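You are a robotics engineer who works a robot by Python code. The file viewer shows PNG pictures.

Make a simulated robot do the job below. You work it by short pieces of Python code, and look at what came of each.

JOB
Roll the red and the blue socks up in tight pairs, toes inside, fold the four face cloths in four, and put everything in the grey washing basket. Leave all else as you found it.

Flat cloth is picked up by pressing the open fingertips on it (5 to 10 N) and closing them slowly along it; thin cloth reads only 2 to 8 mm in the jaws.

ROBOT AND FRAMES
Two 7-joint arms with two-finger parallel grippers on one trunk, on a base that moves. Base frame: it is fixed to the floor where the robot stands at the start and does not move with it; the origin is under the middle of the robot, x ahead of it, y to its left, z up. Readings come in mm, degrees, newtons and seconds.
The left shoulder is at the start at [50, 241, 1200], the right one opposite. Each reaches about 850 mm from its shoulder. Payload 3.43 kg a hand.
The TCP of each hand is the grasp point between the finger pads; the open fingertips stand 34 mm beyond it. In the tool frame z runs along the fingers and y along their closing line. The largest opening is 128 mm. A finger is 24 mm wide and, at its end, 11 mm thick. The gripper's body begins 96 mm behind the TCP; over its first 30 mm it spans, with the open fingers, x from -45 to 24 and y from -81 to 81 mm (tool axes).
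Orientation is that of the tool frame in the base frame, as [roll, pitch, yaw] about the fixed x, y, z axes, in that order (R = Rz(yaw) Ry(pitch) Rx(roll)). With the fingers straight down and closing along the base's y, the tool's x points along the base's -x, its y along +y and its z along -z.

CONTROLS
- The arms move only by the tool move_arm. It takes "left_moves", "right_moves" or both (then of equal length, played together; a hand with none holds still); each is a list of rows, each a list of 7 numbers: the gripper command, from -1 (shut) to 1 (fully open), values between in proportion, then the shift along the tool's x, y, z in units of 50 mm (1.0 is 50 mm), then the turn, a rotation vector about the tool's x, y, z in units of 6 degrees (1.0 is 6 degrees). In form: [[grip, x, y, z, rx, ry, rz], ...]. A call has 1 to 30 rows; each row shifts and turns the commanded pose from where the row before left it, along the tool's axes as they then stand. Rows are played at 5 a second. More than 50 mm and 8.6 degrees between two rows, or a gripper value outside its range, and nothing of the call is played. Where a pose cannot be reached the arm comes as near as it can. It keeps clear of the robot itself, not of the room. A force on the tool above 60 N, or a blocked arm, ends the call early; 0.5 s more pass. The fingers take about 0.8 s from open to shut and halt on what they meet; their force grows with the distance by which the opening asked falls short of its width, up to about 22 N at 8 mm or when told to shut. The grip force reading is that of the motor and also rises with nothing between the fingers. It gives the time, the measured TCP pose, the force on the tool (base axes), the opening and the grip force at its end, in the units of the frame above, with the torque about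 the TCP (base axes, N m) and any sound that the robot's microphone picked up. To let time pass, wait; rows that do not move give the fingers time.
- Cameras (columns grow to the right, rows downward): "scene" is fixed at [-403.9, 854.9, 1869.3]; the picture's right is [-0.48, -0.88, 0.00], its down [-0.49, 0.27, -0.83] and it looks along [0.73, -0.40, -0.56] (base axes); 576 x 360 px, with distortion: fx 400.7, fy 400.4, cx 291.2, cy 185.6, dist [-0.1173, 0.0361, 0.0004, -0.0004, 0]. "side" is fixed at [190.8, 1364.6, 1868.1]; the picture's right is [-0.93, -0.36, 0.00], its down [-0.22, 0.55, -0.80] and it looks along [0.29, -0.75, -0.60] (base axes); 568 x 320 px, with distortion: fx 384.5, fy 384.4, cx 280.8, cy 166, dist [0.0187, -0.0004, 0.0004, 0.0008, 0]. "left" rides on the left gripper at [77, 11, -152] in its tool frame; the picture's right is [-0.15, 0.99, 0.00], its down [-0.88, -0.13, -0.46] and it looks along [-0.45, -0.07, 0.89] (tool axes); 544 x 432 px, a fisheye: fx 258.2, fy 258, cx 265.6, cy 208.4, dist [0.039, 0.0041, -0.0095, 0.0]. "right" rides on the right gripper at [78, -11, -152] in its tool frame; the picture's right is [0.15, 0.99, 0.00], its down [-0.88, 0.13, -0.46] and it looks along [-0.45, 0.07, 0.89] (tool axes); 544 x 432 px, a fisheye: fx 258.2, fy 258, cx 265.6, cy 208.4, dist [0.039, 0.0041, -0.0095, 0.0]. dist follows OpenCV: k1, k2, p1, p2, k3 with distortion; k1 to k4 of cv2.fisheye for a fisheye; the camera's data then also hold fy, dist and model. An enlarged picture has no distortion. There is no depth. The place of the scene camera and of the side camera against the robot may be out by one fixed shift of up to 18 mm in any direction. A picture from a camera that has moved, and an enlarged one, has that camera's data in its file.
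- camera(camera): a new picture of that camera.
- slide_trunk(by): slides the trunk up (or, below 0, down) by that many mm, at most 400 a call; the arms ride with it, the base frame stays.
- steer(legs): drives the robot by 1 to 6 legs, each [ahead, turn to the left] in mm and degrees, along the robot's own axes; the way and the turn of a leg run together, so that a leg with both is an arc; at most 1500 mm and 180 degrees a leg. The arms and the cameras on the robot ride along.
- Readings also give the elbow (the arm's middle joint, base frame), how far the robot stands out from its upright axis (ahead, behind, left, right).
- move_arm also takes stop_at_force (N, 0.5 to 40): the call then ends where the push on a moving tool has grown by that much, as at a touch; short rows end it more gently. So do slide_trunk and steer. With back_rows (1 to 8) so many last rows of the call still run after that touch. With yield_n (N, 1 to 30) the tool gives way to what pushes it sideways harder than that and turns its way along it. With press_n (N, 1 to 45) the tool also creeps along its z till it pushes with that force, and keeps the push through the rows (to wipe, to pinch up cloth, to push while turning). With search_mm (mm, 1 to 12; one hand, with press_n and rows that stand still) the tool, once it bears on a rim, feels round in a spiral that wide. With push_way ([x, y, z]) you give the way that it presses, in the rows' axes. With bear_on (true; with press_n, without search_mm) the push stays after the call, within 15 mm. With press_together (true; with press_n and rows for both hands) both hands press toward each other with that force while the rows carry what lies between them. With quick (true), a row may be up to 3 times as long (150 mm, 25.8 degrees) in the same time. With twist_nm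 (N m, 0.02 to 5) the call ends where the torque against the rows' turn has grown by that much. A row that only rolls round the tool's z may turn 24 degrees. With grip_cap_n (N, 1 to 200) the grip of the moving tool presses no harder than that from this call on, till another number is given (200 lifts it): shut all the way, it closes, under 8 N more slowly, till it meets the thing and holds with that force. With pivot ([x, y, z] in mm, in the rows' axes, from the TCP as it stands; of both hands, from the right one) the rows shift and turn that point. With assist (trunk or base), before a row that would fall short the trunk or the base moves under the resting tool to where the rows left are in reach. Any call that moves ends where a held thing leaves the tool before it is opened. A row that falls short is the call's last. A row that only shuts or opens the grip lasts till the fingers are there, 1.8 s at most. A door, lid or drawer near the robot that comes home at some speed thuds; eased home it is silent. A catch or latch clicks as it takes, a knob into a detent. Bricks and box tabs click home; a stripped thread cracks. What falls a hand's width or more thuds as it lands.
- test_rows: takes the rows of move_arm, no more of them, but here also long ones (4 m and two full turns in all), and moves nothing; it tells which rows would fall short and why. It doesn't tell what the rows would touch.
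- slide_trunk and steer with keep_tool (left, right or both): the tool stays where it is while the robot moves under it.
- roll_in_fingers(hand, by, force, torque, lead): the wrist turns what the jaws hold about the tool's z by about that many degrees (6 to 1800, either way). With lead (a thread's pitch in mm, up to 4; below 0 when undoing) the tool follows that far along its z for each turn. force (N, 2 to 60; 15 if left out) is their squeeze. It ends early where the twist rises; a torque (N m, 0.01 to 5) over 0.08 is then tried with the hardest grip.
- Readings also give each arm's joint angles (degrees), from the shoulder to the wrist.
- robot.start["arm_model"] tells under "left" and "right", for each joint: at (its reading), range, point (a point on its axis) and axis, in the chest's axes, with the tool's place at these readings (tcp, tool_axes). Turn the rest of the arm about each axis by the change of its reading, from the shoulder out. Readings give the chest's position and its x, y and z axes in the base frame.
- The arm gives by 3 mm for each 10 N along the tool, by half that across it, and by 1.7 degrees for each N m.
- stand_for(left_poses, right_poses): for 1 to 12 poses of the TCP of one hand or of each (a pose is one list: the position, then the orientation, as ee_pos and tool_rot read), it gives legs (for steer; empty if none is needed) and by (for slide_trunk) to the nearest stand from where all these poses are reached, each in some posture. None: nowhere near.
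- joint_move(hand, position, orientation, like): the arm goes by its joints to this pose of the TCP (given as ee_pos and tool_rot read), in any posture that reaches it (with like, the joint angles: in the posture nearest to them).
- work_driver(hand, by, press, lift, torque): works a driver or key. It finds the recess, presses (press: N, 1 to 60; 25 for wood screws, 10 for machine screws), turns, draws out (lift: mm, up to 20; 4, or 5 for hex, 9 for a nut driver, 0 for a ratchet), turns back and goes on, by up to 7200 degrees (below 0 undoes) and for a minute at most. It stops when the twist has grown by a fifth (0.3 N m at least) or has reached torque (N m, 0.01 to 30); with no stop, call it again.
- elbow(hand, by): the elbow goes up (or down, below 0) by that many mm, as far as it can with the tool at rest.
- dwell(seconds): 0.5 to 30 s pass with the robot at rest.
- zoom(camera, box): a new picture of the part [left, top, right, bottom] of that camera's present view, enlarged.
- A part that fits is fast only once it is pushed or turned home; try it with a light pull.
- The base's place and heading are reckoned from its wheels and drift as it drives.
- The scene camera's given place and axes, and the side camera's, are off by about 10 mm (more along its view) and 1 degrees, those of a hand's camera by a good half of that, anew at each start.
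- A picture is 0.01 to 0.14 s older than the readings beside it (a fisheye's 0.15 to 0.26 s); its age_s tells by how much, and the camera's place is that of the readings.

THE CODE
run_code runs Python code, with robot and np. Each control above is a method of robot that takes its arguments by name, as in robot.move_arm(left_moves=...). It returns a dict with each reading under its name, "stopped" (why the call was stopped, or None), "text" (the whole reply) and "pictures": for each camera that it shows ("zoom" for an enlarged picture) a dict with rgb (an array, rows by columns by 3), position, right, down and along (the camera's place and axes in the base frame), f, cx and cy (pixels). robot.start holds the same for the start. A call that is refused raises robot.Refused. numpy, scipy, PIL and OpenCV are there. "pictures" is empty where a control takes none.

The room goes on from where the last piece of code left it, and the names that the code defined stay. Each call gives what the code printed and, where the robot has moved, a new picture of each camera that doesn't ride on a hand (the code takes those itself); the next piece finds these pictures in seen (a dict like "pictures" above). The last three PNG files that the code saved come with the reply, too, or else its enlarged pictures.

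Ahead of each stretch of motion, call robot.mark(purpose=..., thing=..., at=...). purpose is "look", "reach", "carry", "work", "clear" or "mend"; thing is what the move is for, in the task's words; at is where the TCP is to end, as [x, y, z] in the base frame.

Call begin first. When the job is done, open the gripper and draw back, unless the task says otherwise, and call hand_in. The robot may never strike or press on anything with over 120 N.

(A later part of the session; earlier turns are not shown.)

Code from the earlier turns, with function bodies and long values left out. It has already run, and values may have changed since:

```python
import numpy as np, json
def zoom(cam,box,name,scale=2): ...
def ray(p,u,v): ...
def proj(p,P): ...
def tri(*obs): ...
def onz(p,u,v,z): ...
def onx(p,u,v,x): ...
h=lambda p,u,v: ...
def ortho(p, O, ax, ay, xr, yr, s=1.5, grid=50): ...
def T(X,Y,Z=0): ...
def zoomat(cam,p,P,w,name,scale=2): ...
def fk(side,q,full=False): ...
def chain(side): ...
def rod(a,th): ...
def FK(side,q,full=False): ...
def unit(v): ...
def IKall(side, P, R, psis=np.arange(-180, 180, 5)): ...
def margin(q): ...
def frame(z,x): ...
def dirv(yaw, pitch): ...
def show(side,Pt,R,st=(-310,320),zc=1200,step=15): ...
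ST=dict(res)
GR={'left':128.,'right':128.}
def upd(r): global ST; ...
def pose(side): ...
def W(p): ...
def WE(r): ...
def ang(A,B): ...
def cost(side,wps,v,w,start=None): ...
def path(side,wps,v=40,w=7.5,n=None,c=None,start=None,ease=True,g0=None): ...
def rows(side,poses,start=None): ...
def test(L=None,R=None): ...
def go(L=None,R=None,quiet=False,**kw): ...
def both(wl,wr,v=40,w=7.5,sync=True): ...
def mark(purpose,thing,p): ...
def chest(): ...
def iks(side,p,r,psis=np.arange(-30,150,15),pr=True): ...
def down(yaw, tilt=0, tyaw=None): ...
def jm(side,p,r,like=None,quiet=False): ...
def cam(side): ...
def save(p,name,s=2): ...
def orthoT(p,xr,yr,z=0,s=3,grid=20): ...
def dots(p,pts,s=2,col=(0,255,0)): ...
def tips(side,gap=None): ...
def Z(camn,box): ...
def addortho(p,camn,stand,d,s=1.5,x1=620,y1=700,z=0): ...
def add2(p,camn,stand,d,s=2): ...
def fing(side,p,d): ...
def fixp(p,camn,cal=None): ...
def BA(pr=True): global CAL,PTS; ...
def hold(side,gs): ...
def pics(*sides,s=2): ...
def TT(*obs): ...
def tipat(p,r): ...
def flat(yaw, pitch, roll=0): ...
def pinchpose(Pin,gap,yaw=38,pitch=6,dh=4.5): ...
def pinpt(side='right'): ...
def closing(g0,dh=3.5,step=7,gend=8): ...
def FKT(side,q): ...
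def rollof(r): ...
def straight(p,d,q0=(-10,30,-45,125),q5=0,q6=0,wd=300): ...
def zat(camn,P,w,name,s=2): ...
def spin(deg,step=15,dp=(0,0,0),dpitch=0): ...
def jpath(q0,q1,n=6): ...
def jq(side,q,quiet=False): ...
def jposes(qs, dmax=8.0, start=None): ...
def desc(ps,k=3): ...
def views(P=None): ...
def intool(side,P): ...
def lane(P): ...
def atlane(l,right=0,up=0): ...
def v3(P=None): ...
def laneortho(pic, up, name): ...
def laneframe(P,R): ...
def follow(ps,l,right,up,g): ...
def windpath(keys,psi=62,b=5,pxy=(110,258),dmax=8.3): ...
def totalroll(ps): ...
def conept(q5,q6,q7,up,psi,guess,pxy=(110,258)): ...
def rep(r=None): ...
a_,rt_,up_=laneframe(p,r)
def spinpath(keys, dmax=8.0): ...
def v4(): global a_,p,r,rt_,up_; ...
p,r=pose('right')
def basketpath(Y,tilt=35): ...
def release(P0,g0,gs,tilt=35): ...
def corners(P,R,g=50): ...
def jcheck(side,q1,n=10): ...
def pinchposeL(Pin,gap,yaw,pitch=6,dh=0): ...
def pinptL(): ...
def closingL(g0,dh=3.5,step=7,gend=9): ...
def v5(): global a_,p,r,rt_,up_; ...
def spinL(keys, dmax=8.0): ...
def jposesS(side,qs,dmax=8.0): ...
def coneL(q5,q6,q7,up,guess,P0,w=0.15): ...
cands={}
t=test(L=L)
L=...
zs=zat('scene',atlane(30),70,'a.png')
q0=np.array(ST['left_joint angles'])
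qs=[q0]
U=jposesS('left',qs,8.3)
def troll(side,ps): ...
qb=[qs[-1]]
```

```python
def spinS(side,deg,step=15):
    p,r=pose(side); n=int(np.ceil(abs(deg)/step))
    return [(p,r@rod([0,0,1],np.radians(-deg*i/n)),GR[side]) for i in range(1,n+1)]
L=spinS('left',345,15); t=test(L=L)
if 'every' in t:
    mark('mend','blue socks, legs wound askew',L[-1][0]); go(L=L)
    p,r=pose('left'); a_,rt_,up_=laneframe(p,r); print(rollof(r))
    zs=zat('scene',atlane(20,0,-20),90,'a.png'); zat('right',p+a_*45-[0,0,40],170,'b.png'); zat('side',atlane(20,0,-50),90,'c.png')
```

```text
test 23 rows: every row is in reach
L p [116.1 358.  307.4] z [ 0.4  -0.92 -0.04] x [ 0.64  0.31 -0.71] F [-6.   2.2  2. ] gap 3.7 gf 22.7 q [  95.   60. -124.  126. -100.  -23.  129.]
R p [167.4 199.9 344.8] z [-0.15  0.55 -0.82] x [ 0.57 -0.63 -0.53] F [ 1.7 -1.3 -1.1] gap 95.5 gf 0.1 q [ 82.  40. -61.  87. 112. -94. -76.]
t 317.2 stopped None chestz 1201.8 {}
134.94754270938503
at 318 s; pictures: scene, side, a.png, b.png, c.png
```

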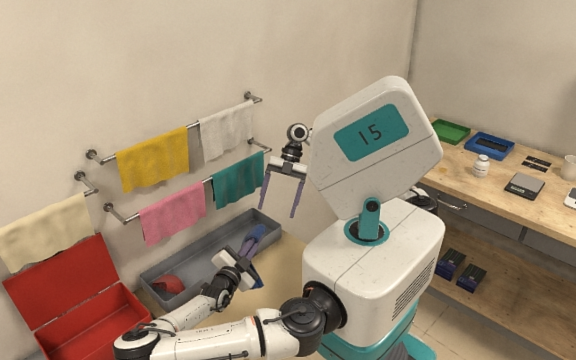

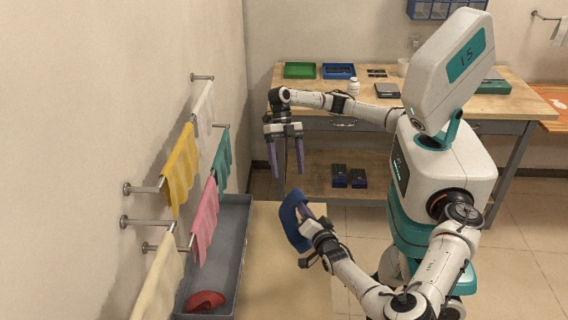

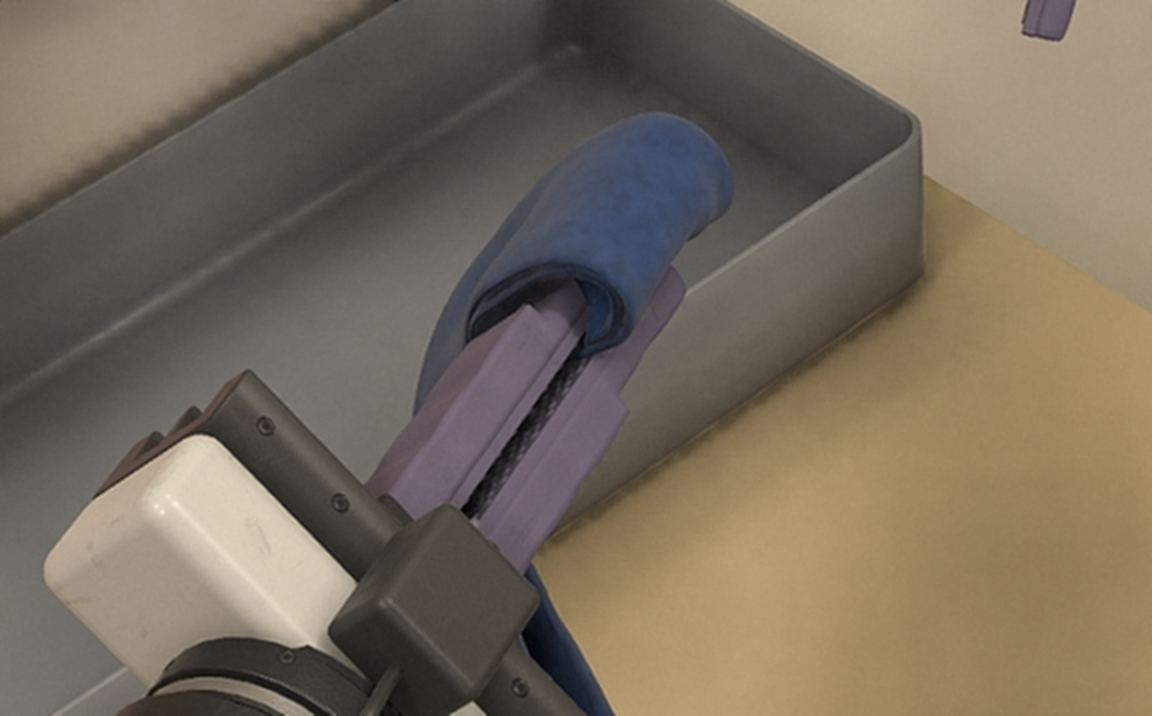

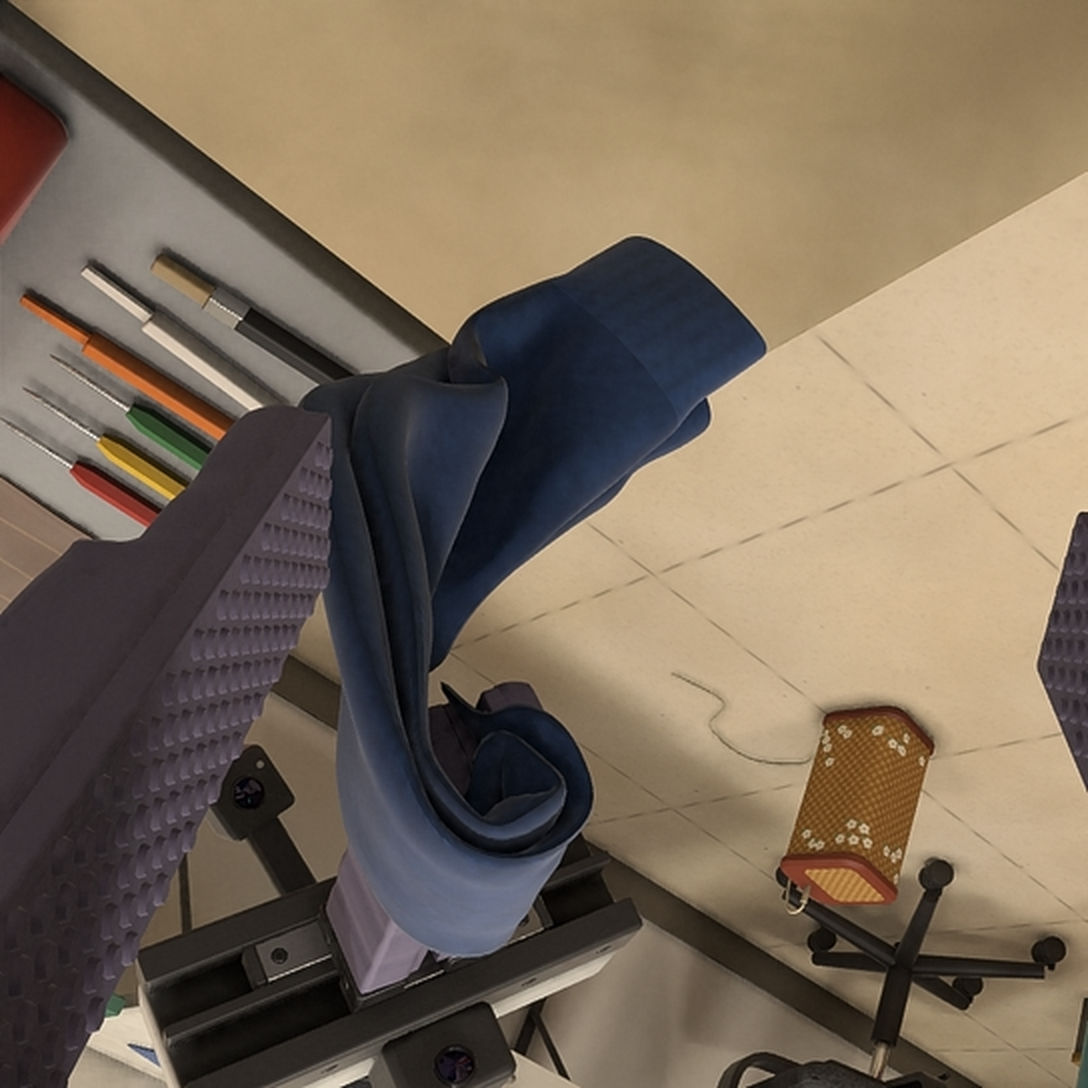

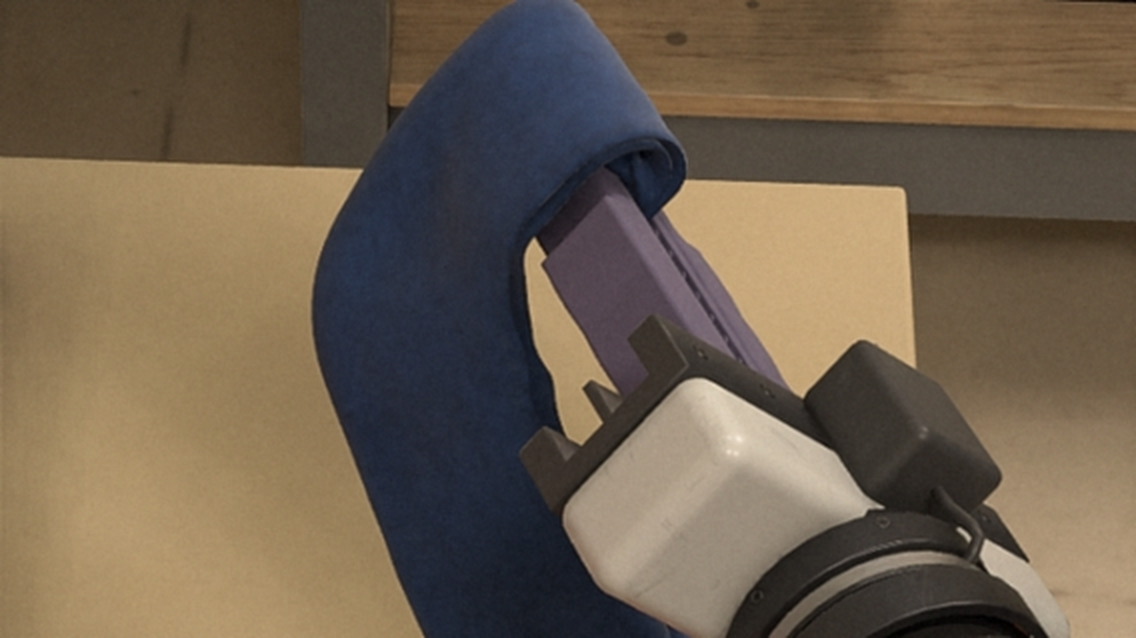

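```python
zr=zat('right',atlane(60,0,-110),150,'a.png'); zs=zat('scene',atlane(70,0,-130),90,'b.png'); zd=zat('side',atlane(60,0,-130),80,'c.png')
print(p,a_,rt_,up_)
```

```text
[116.11 358.05 307.4 ] [ 0.4  -0.92 -0.04] [-0.92 -0.4   0.  ] [ 0.02 -0.04  1.  ]
at 320 s; pictures: a.png, b.png, c.png
```

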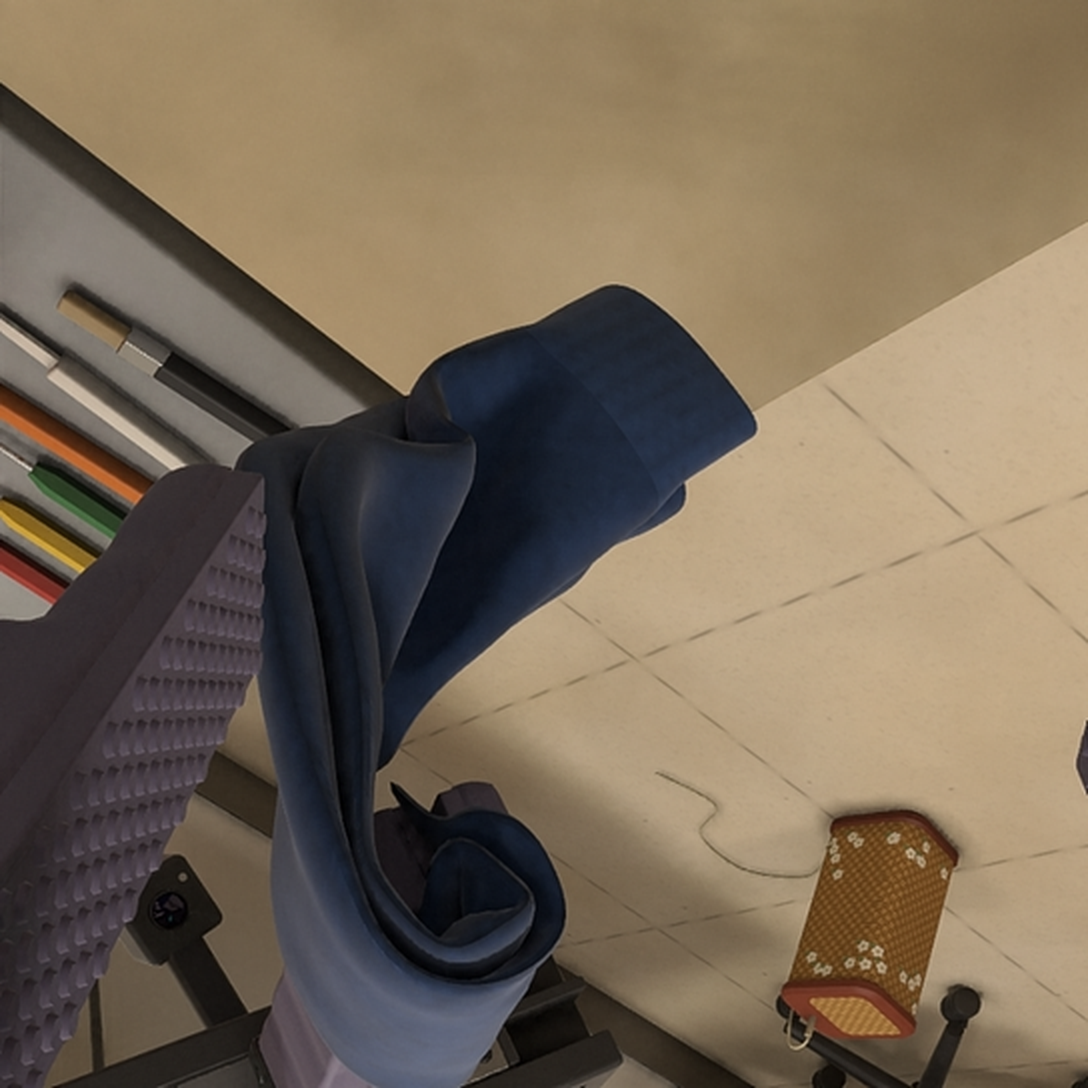

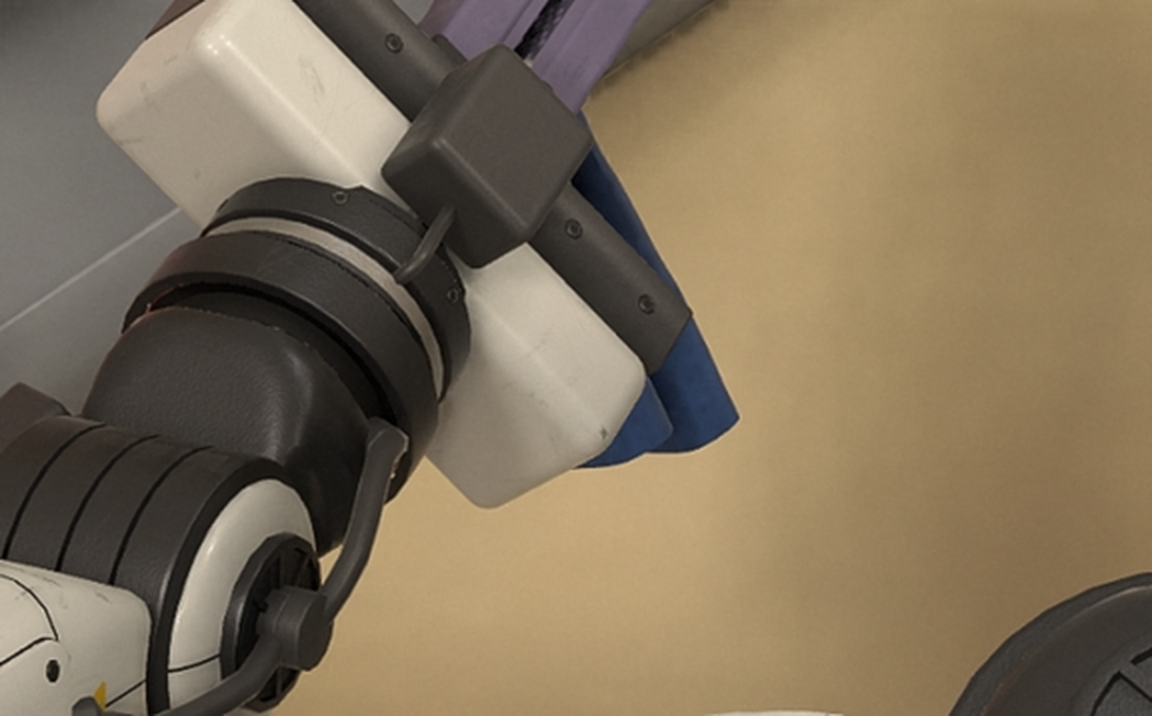

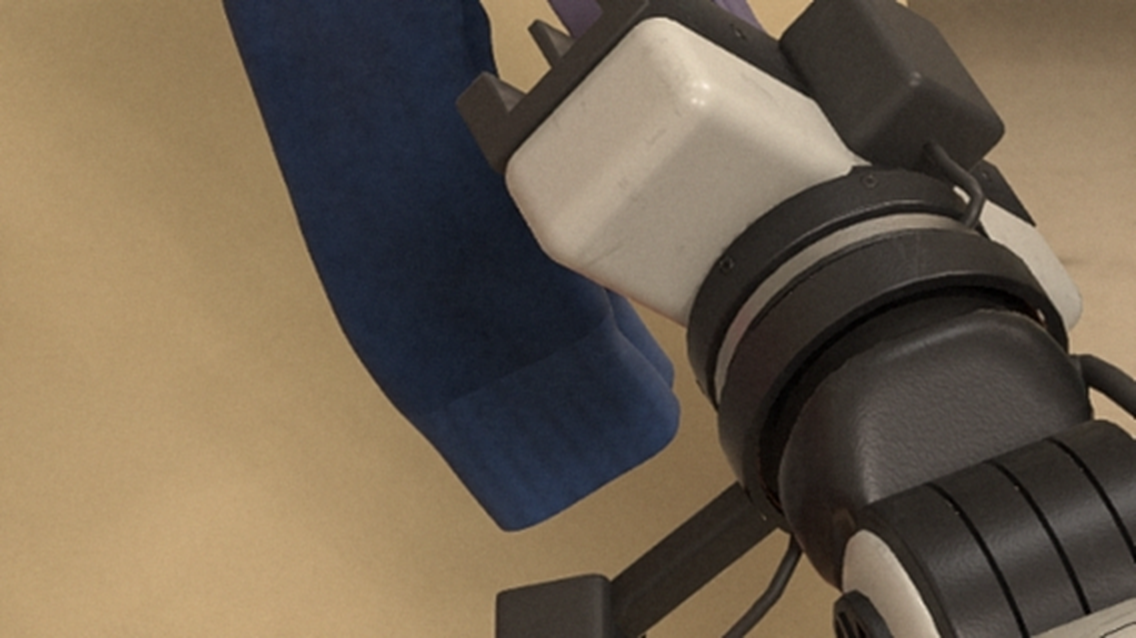

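```python
def inlane(P): d=np.array(P)-p; return np.array([34-d@a_,d@rt_,d@up_]).round(0)
for obs in [((zr,756,428),(zs,739,420)),((zr,686,495),(zs,672,432),(zd,678,425)),((zr,612,286),(zd,510,530)),((zr,540,325),(zd,415,415)),((zr,620,540),(zd,612,320))]:
    P_,e=TT(*obs); print(P_,e,'lane,right,up',inlane(P_))
```

```text
[ 81.2 363.1 145.1] [1.0, 1.0] lane,right,up [  46.   30. -163.]
[ 80.8 387.4 155. ] [0.7, 4.4, 4.4] lane,right,up [  69.   21. -154.]
[119.4 392.  113.3] [1.0, 1.0] lane,right,up [  56.  -17. -195.]
[138.7 385.  145.9] [2.9, 2.9] lane,right,up [  43.  -31. -162.]
[ 95.5 385.6 181.8] [1.5, 1.5] lane,right,up [  62.    8. -127.]
at 320 s; pictures: none, as the robot has not moved
```

```python
L=spinL([((116,362,285),-65,-9,30),((116,364,262),-63,-15,70),((116,364,255),-63,-16,135)])
t=test(L=L)
def v6():
    global p,r,a_,rt_,up_
    p,r=pose('left'); a_,rt_,up_=laneframe(p,r); print('roll',rollof(r))
    zs=zat('scene',atlane(20,0,-10),80,'x.png'); zat('right',atlane(-10,0,-25),120,'a.png'); zat('side',atlane(20,0,-30),70,'b.png'); save(zs,'c.png')
    return zs
if 'every' in t:
    mark('work','roll the blue socks up',L[-1][0]); go(L=L); zs=v6()
```

```text
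test 17 rows: every row is in reach
L p [116.3 364.1 255.2] z [ 0.44 -0.86 -0.27] x [ 0.12 -0.25  0.96] F [-3.1  1.5  1.6] gap 3.7 gf 22.1 q [  98.   58. -128.  128.  -65.  -14.  -39.]
R p [167.5 200.  344.9] z [-0.15  0.55 -0.82] x [ 0.57 -0.63 -0.53] F [ 0.5 -1.1  0.1] gap 95.5 gf 0.0 q [ 82.  40. -61.  87. 112. -94. -76.]
t 323.8 stopped None chestz 1199.9 {}
roll -0.28484068485527114
at 324 s; pictures: scene, side, a.png, b.png, c.png
```

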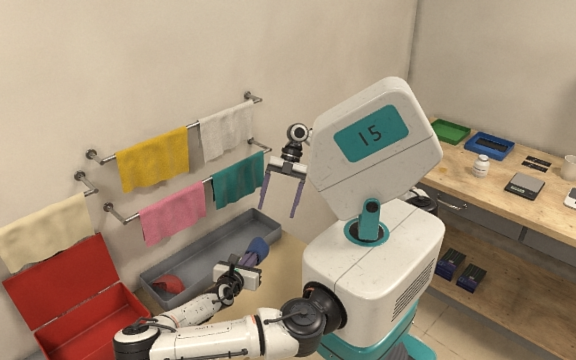

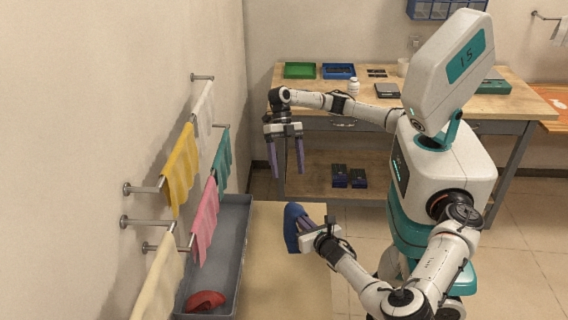

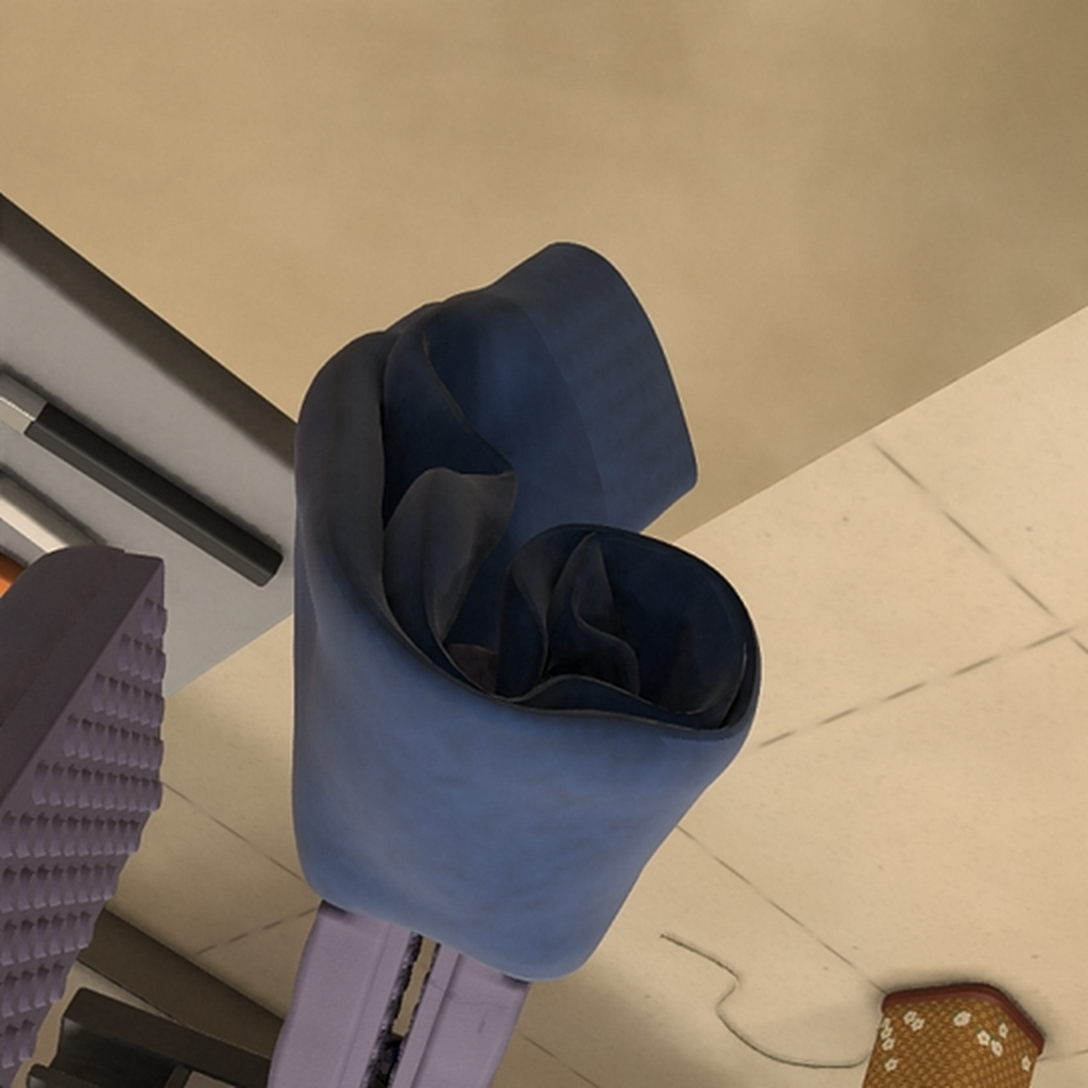

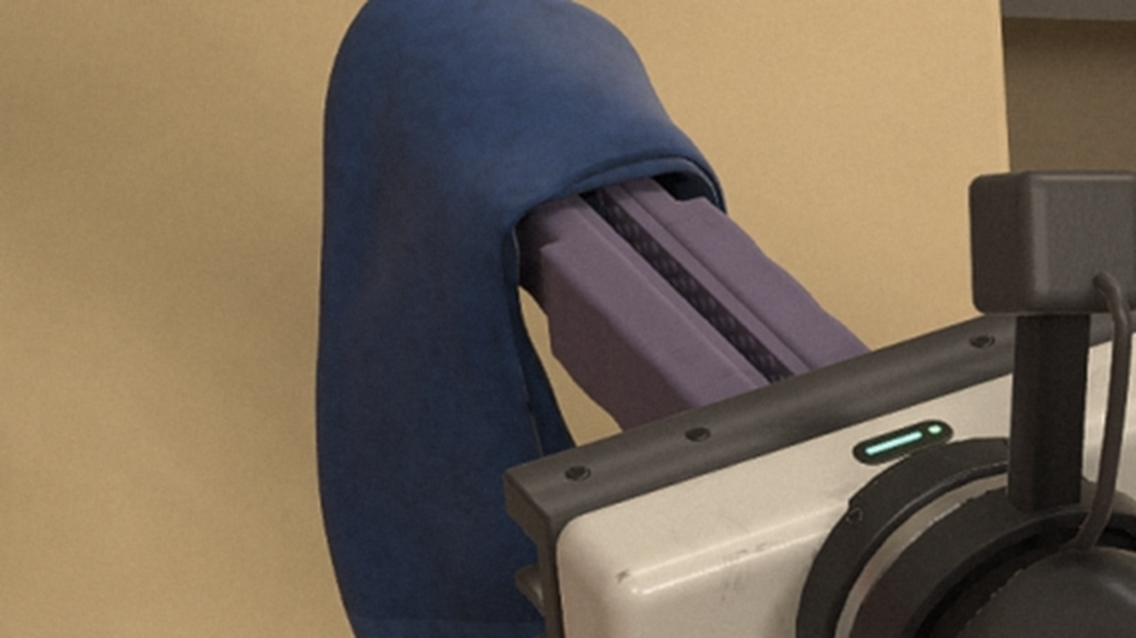

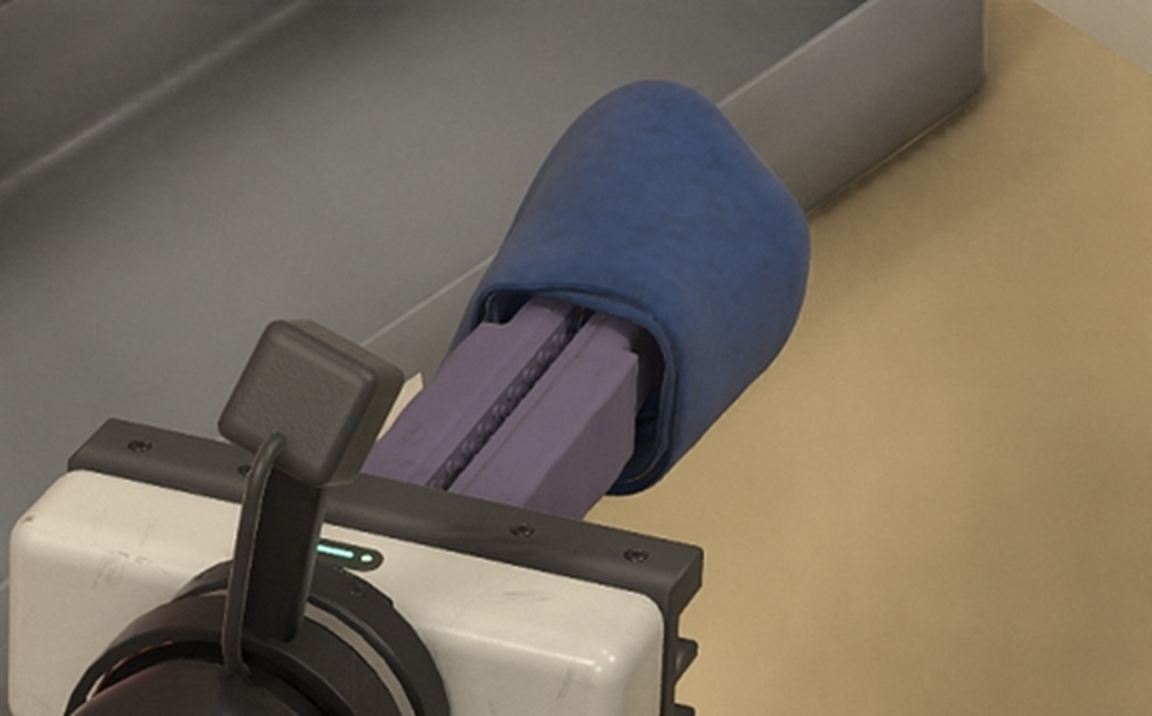

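```python
q0=np.array(ST['left_joint angles']); qs=[q0]
for q5,q6,q7,up in [(-75,-9,-70,-16),(-95,-6,-95,-16)]: qs.append(coneL(q5,q6,q7,up,qs[-1],np.array([116,364,255.])))
L=jposesS('left',qs); desc(L,3); print(np.round(qs[-1]),troll('left',L))
q2=list(qs)
for q5,q6,q7,up in [(-120,-5,-130,-15),(-152,-5,-168,-12)]: q2.append(coneL(q5,q6,q7,up,q2[-1],np.array([116,360,255.])))
test(L=jposesS('left',q2)); desc(jposesS('left',q2),4)
t=test(L=L)
if 'every' in t:
    mark('work','roll the blue socks up',L[-1][0]); go(L=L); zs=v6()
```

```text
[115. 364. 259.] yaw -64.0 up -16.0 roll -24.0
   [115. 364. 262.] yaw -65.0 up -16.0 roll -48.0
   [114. 364. 263.] yaw -66.0 up -16.0 roll -71.0
[  94.   61. -120.  127.  -95.   -6.  -95.] -84.90765762070626
test 27 rows: every row is in reach
   [115. 364. 260.] yaw -65.0 up -16.0 roll -32.0
   [114. 365. 262.] yaw -66.0 up -16.0 roll -64.0
   [114. 364. 263.] yaw -67.0 up -16.0 roll -96.0
   [114. 362. 264.] yaw -68.0 up -16.0 roll -129.0
   [114. 359. 267.] yaw -68.0 up -14.0 roll -161.0
   [114. 357. 272.] yaw -69.0 up -13.0 roll 167.0
test 11 rows: every row is in reach
L p [113.9 364.7 262.4] z [ 0.38 -0.88 -0.28] x [-0.91 -0.41  0.08] F [-3.1  2.1  2.8] gap 3.4 gf 22.4 q [ 102.   58. -130.  127.  -91.  -12.  -96.]
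R p [167.5 199.8 344.9] z [-0.15  0.55 -0.82] x [ 0.57 -0.63 -0.53] F [1.2 0.5 1.2] gap 95.5 gf 0.0 q [ 82.  40. -61.  87. 112. -94. -76.]
t 327.2 stopped None chestz 1201.1 {}
roll -85.00502681299616
at 327 s; pictures: scene, side, a.png, b.png, c.png
```

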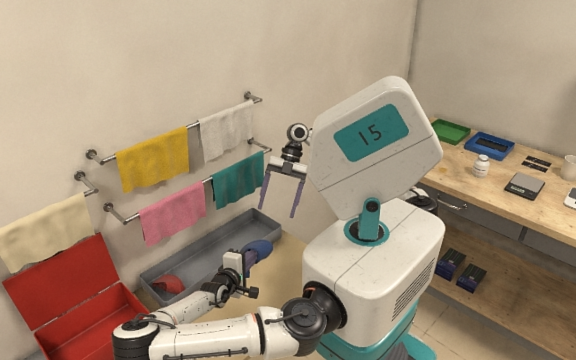

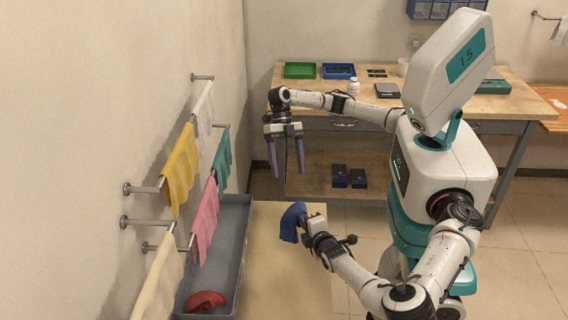

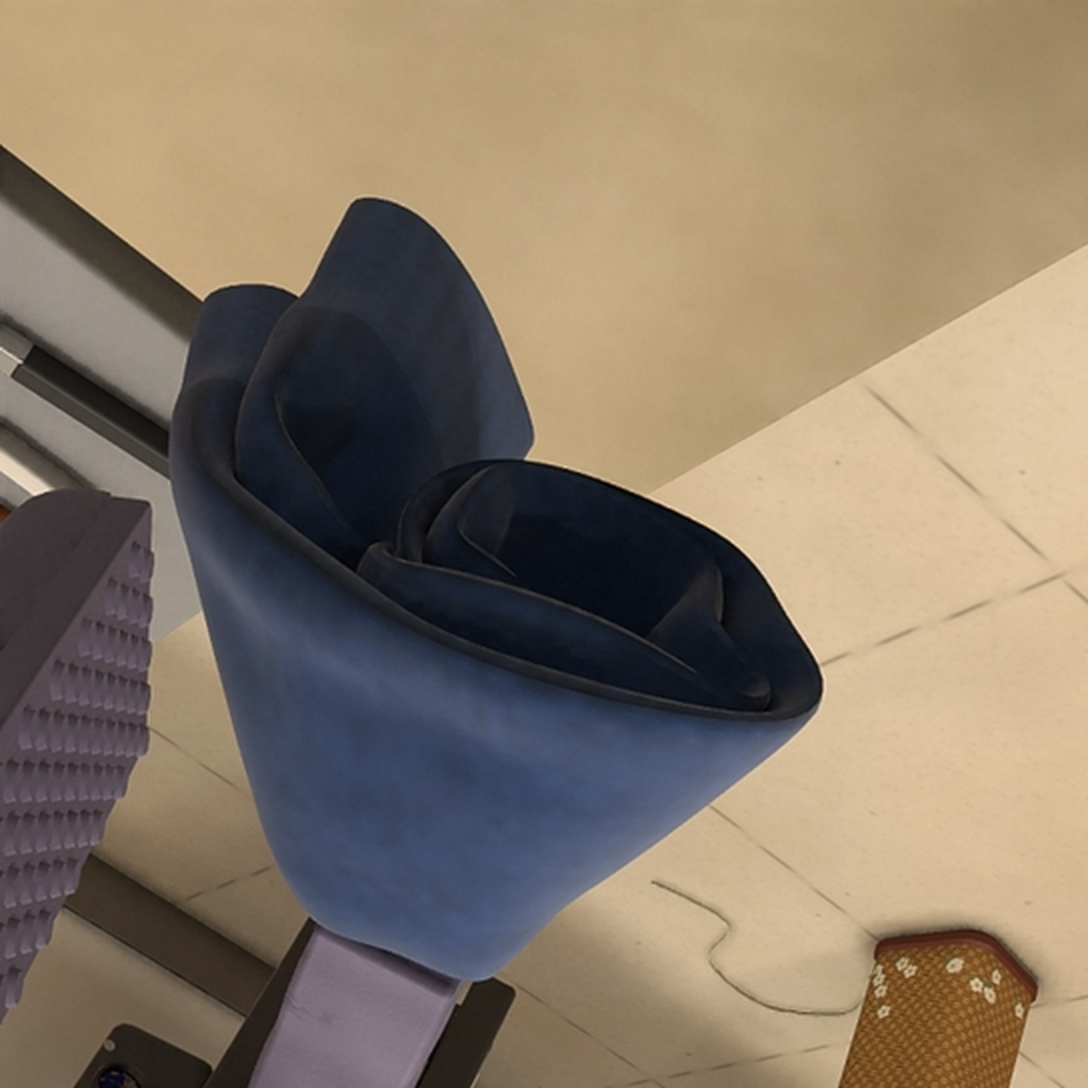

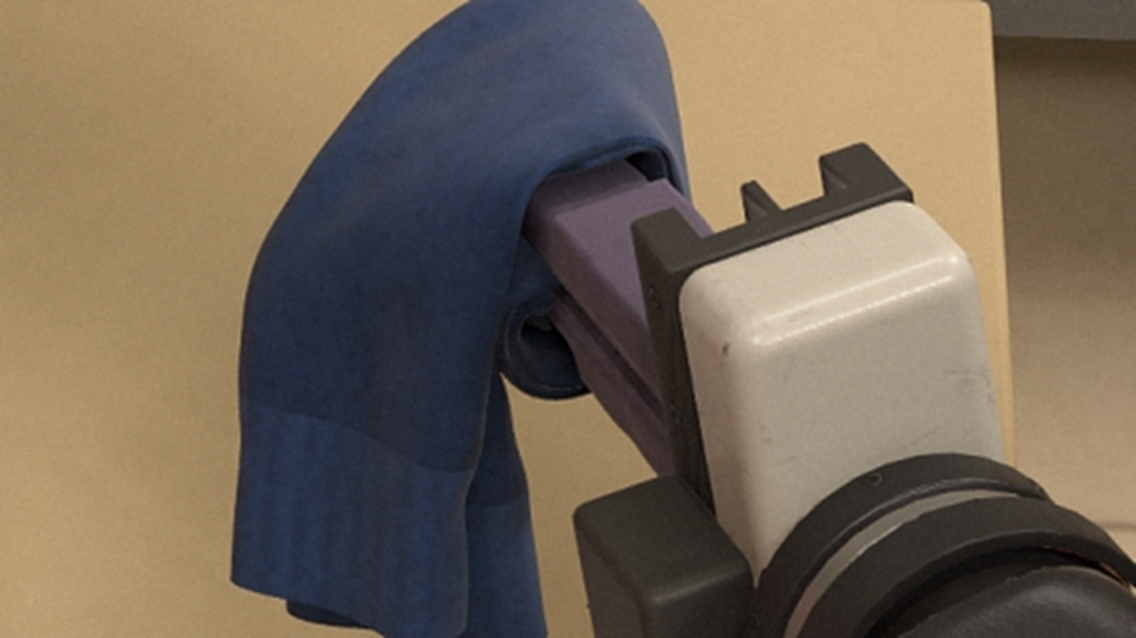

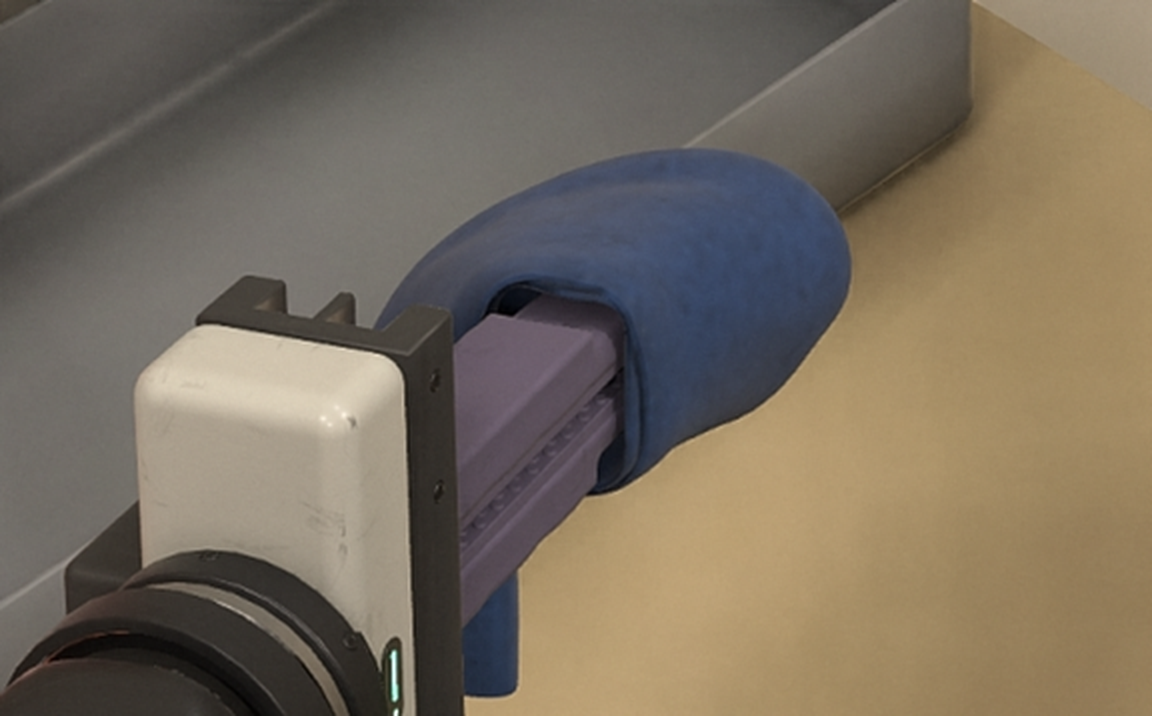

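```python
q0=np.array(ST['left_joint angles']); qs=[q0]
for q5,q6,q7,up,zz in [(-100,-11,-105,-6,280),(-122,-8,-135,-2,295),(-155,-6,-168,0,305)]: qs.append(coneL(q5,q6,q7,up,qs[-1],np.array([116,360,zz])))
L=jposesS('left',qs); desc(L,3); print(np.round(qs[-1]),troll('left',L))
t=test(L=L)
if 'every' in t:
    mark('work','roll the blue socks up',L[-1][0]); go(L=L); zs=v6()
```

```text
[114. 353. 321.] yaw -67.0 up -5.0 roll -106.0
   [114. 348. 329.] yaw -68.0 up -3.0 roll -130.0
   [117. 347. 331.] yaw -68.0 up -2.0 roll -154.0
   [118. 346. 333.] yaw -68.0 up -1.0 roll -178.0
   [119. 343. 333.] yaw -68.0 up -1.0 roll 158.0
[  60.   61.  -79.  126. -155.   -6. -168.] -126.67970497478555
test 17 rows: every row is in reach
L p [119.6 341.8 332.6] z [ 0.38 -0.93 -0.01] x [ 0.48  0.2  -0.85] F [-5.8  2.8  1.2] gap 3.4 gf 22.1 q [  61.   61.  -81.  126. -149.   -6. -174.]
R p [167.4 199.8 344.8] z [-0.15  0.55 -0.82] x [ 0.57 -0.63 -0.53] F [ 1.3 -0.7 -0.7] gap 95.5 gf 0.1 q [ 82.  40. -61.  87. 112. -94. -76.]
t 331.0 stopped None chestz 1200.5 {}
roll 148.50314911830364
at 331 s; pictures: scene, side, a.png, b.png, c.png
```

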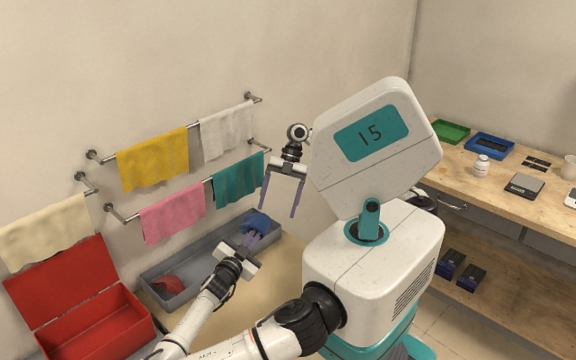

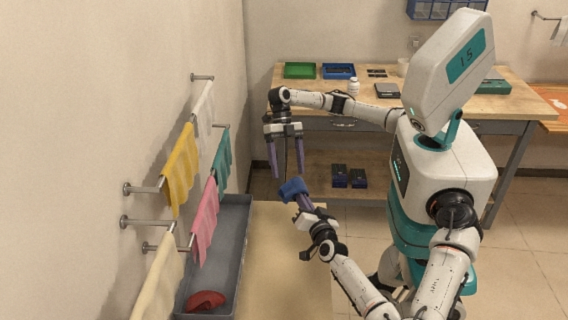

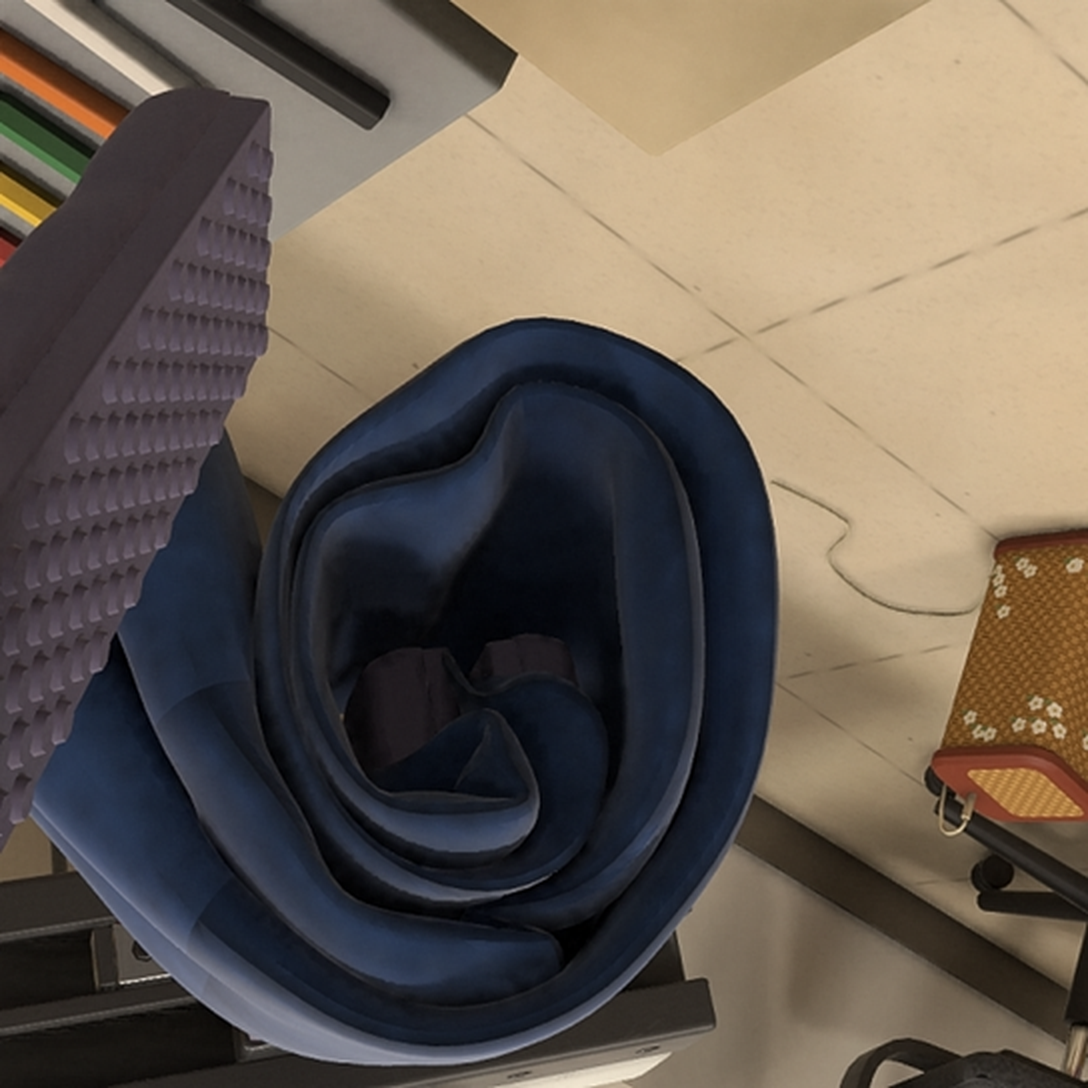

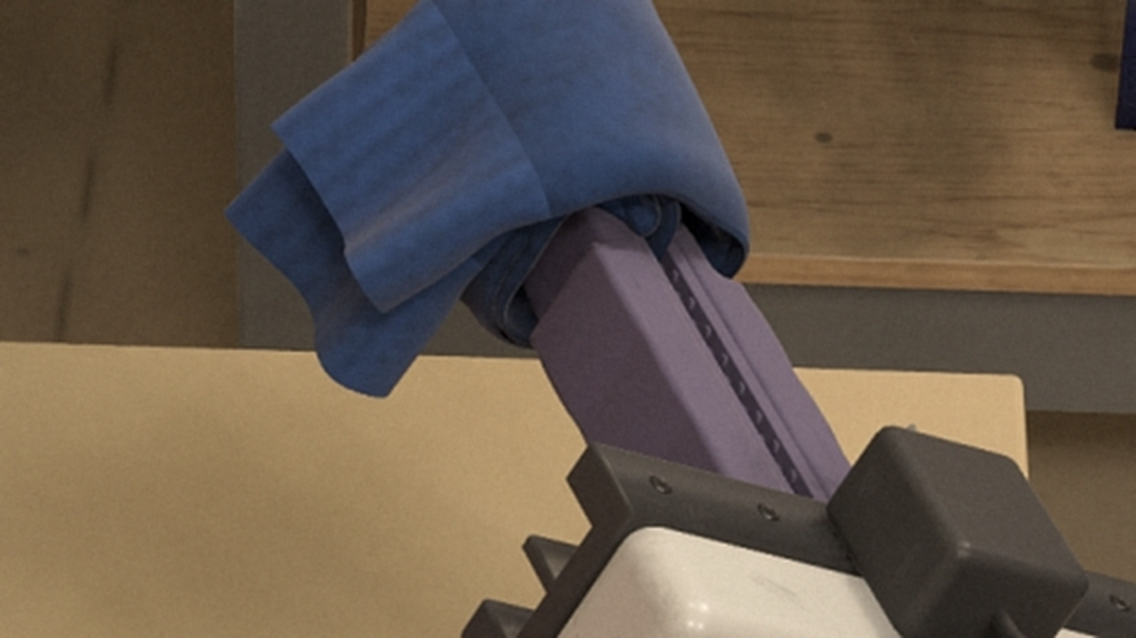

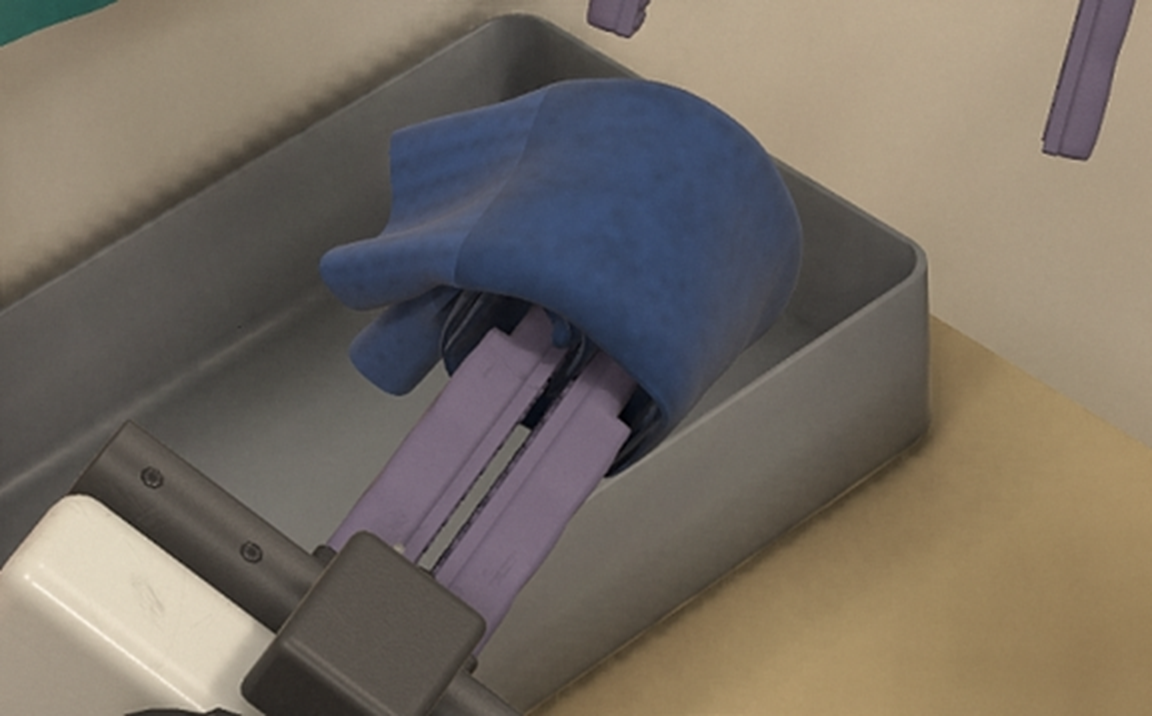

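```python
print(pose('left'),pose('right'))
pp=pics('scene','side','right')
```

```text
(array([119.61, 341.8 , 332.6 ]), array([[ 0.48,  0.79,  0.38],
       [ 0.2 ,  0.32, -0.93],
       [-0.85,  0.52, -0.01]])) (array([167.39, 199.79, 344.8 ]), array([[ 0.57, -0.81, -0.15],
       [-0.63, -0.55,  0.55],
       [-0.53, -0.22, -0.82]]))
at 331 s; pictures: a.png, b.png, c.png
```

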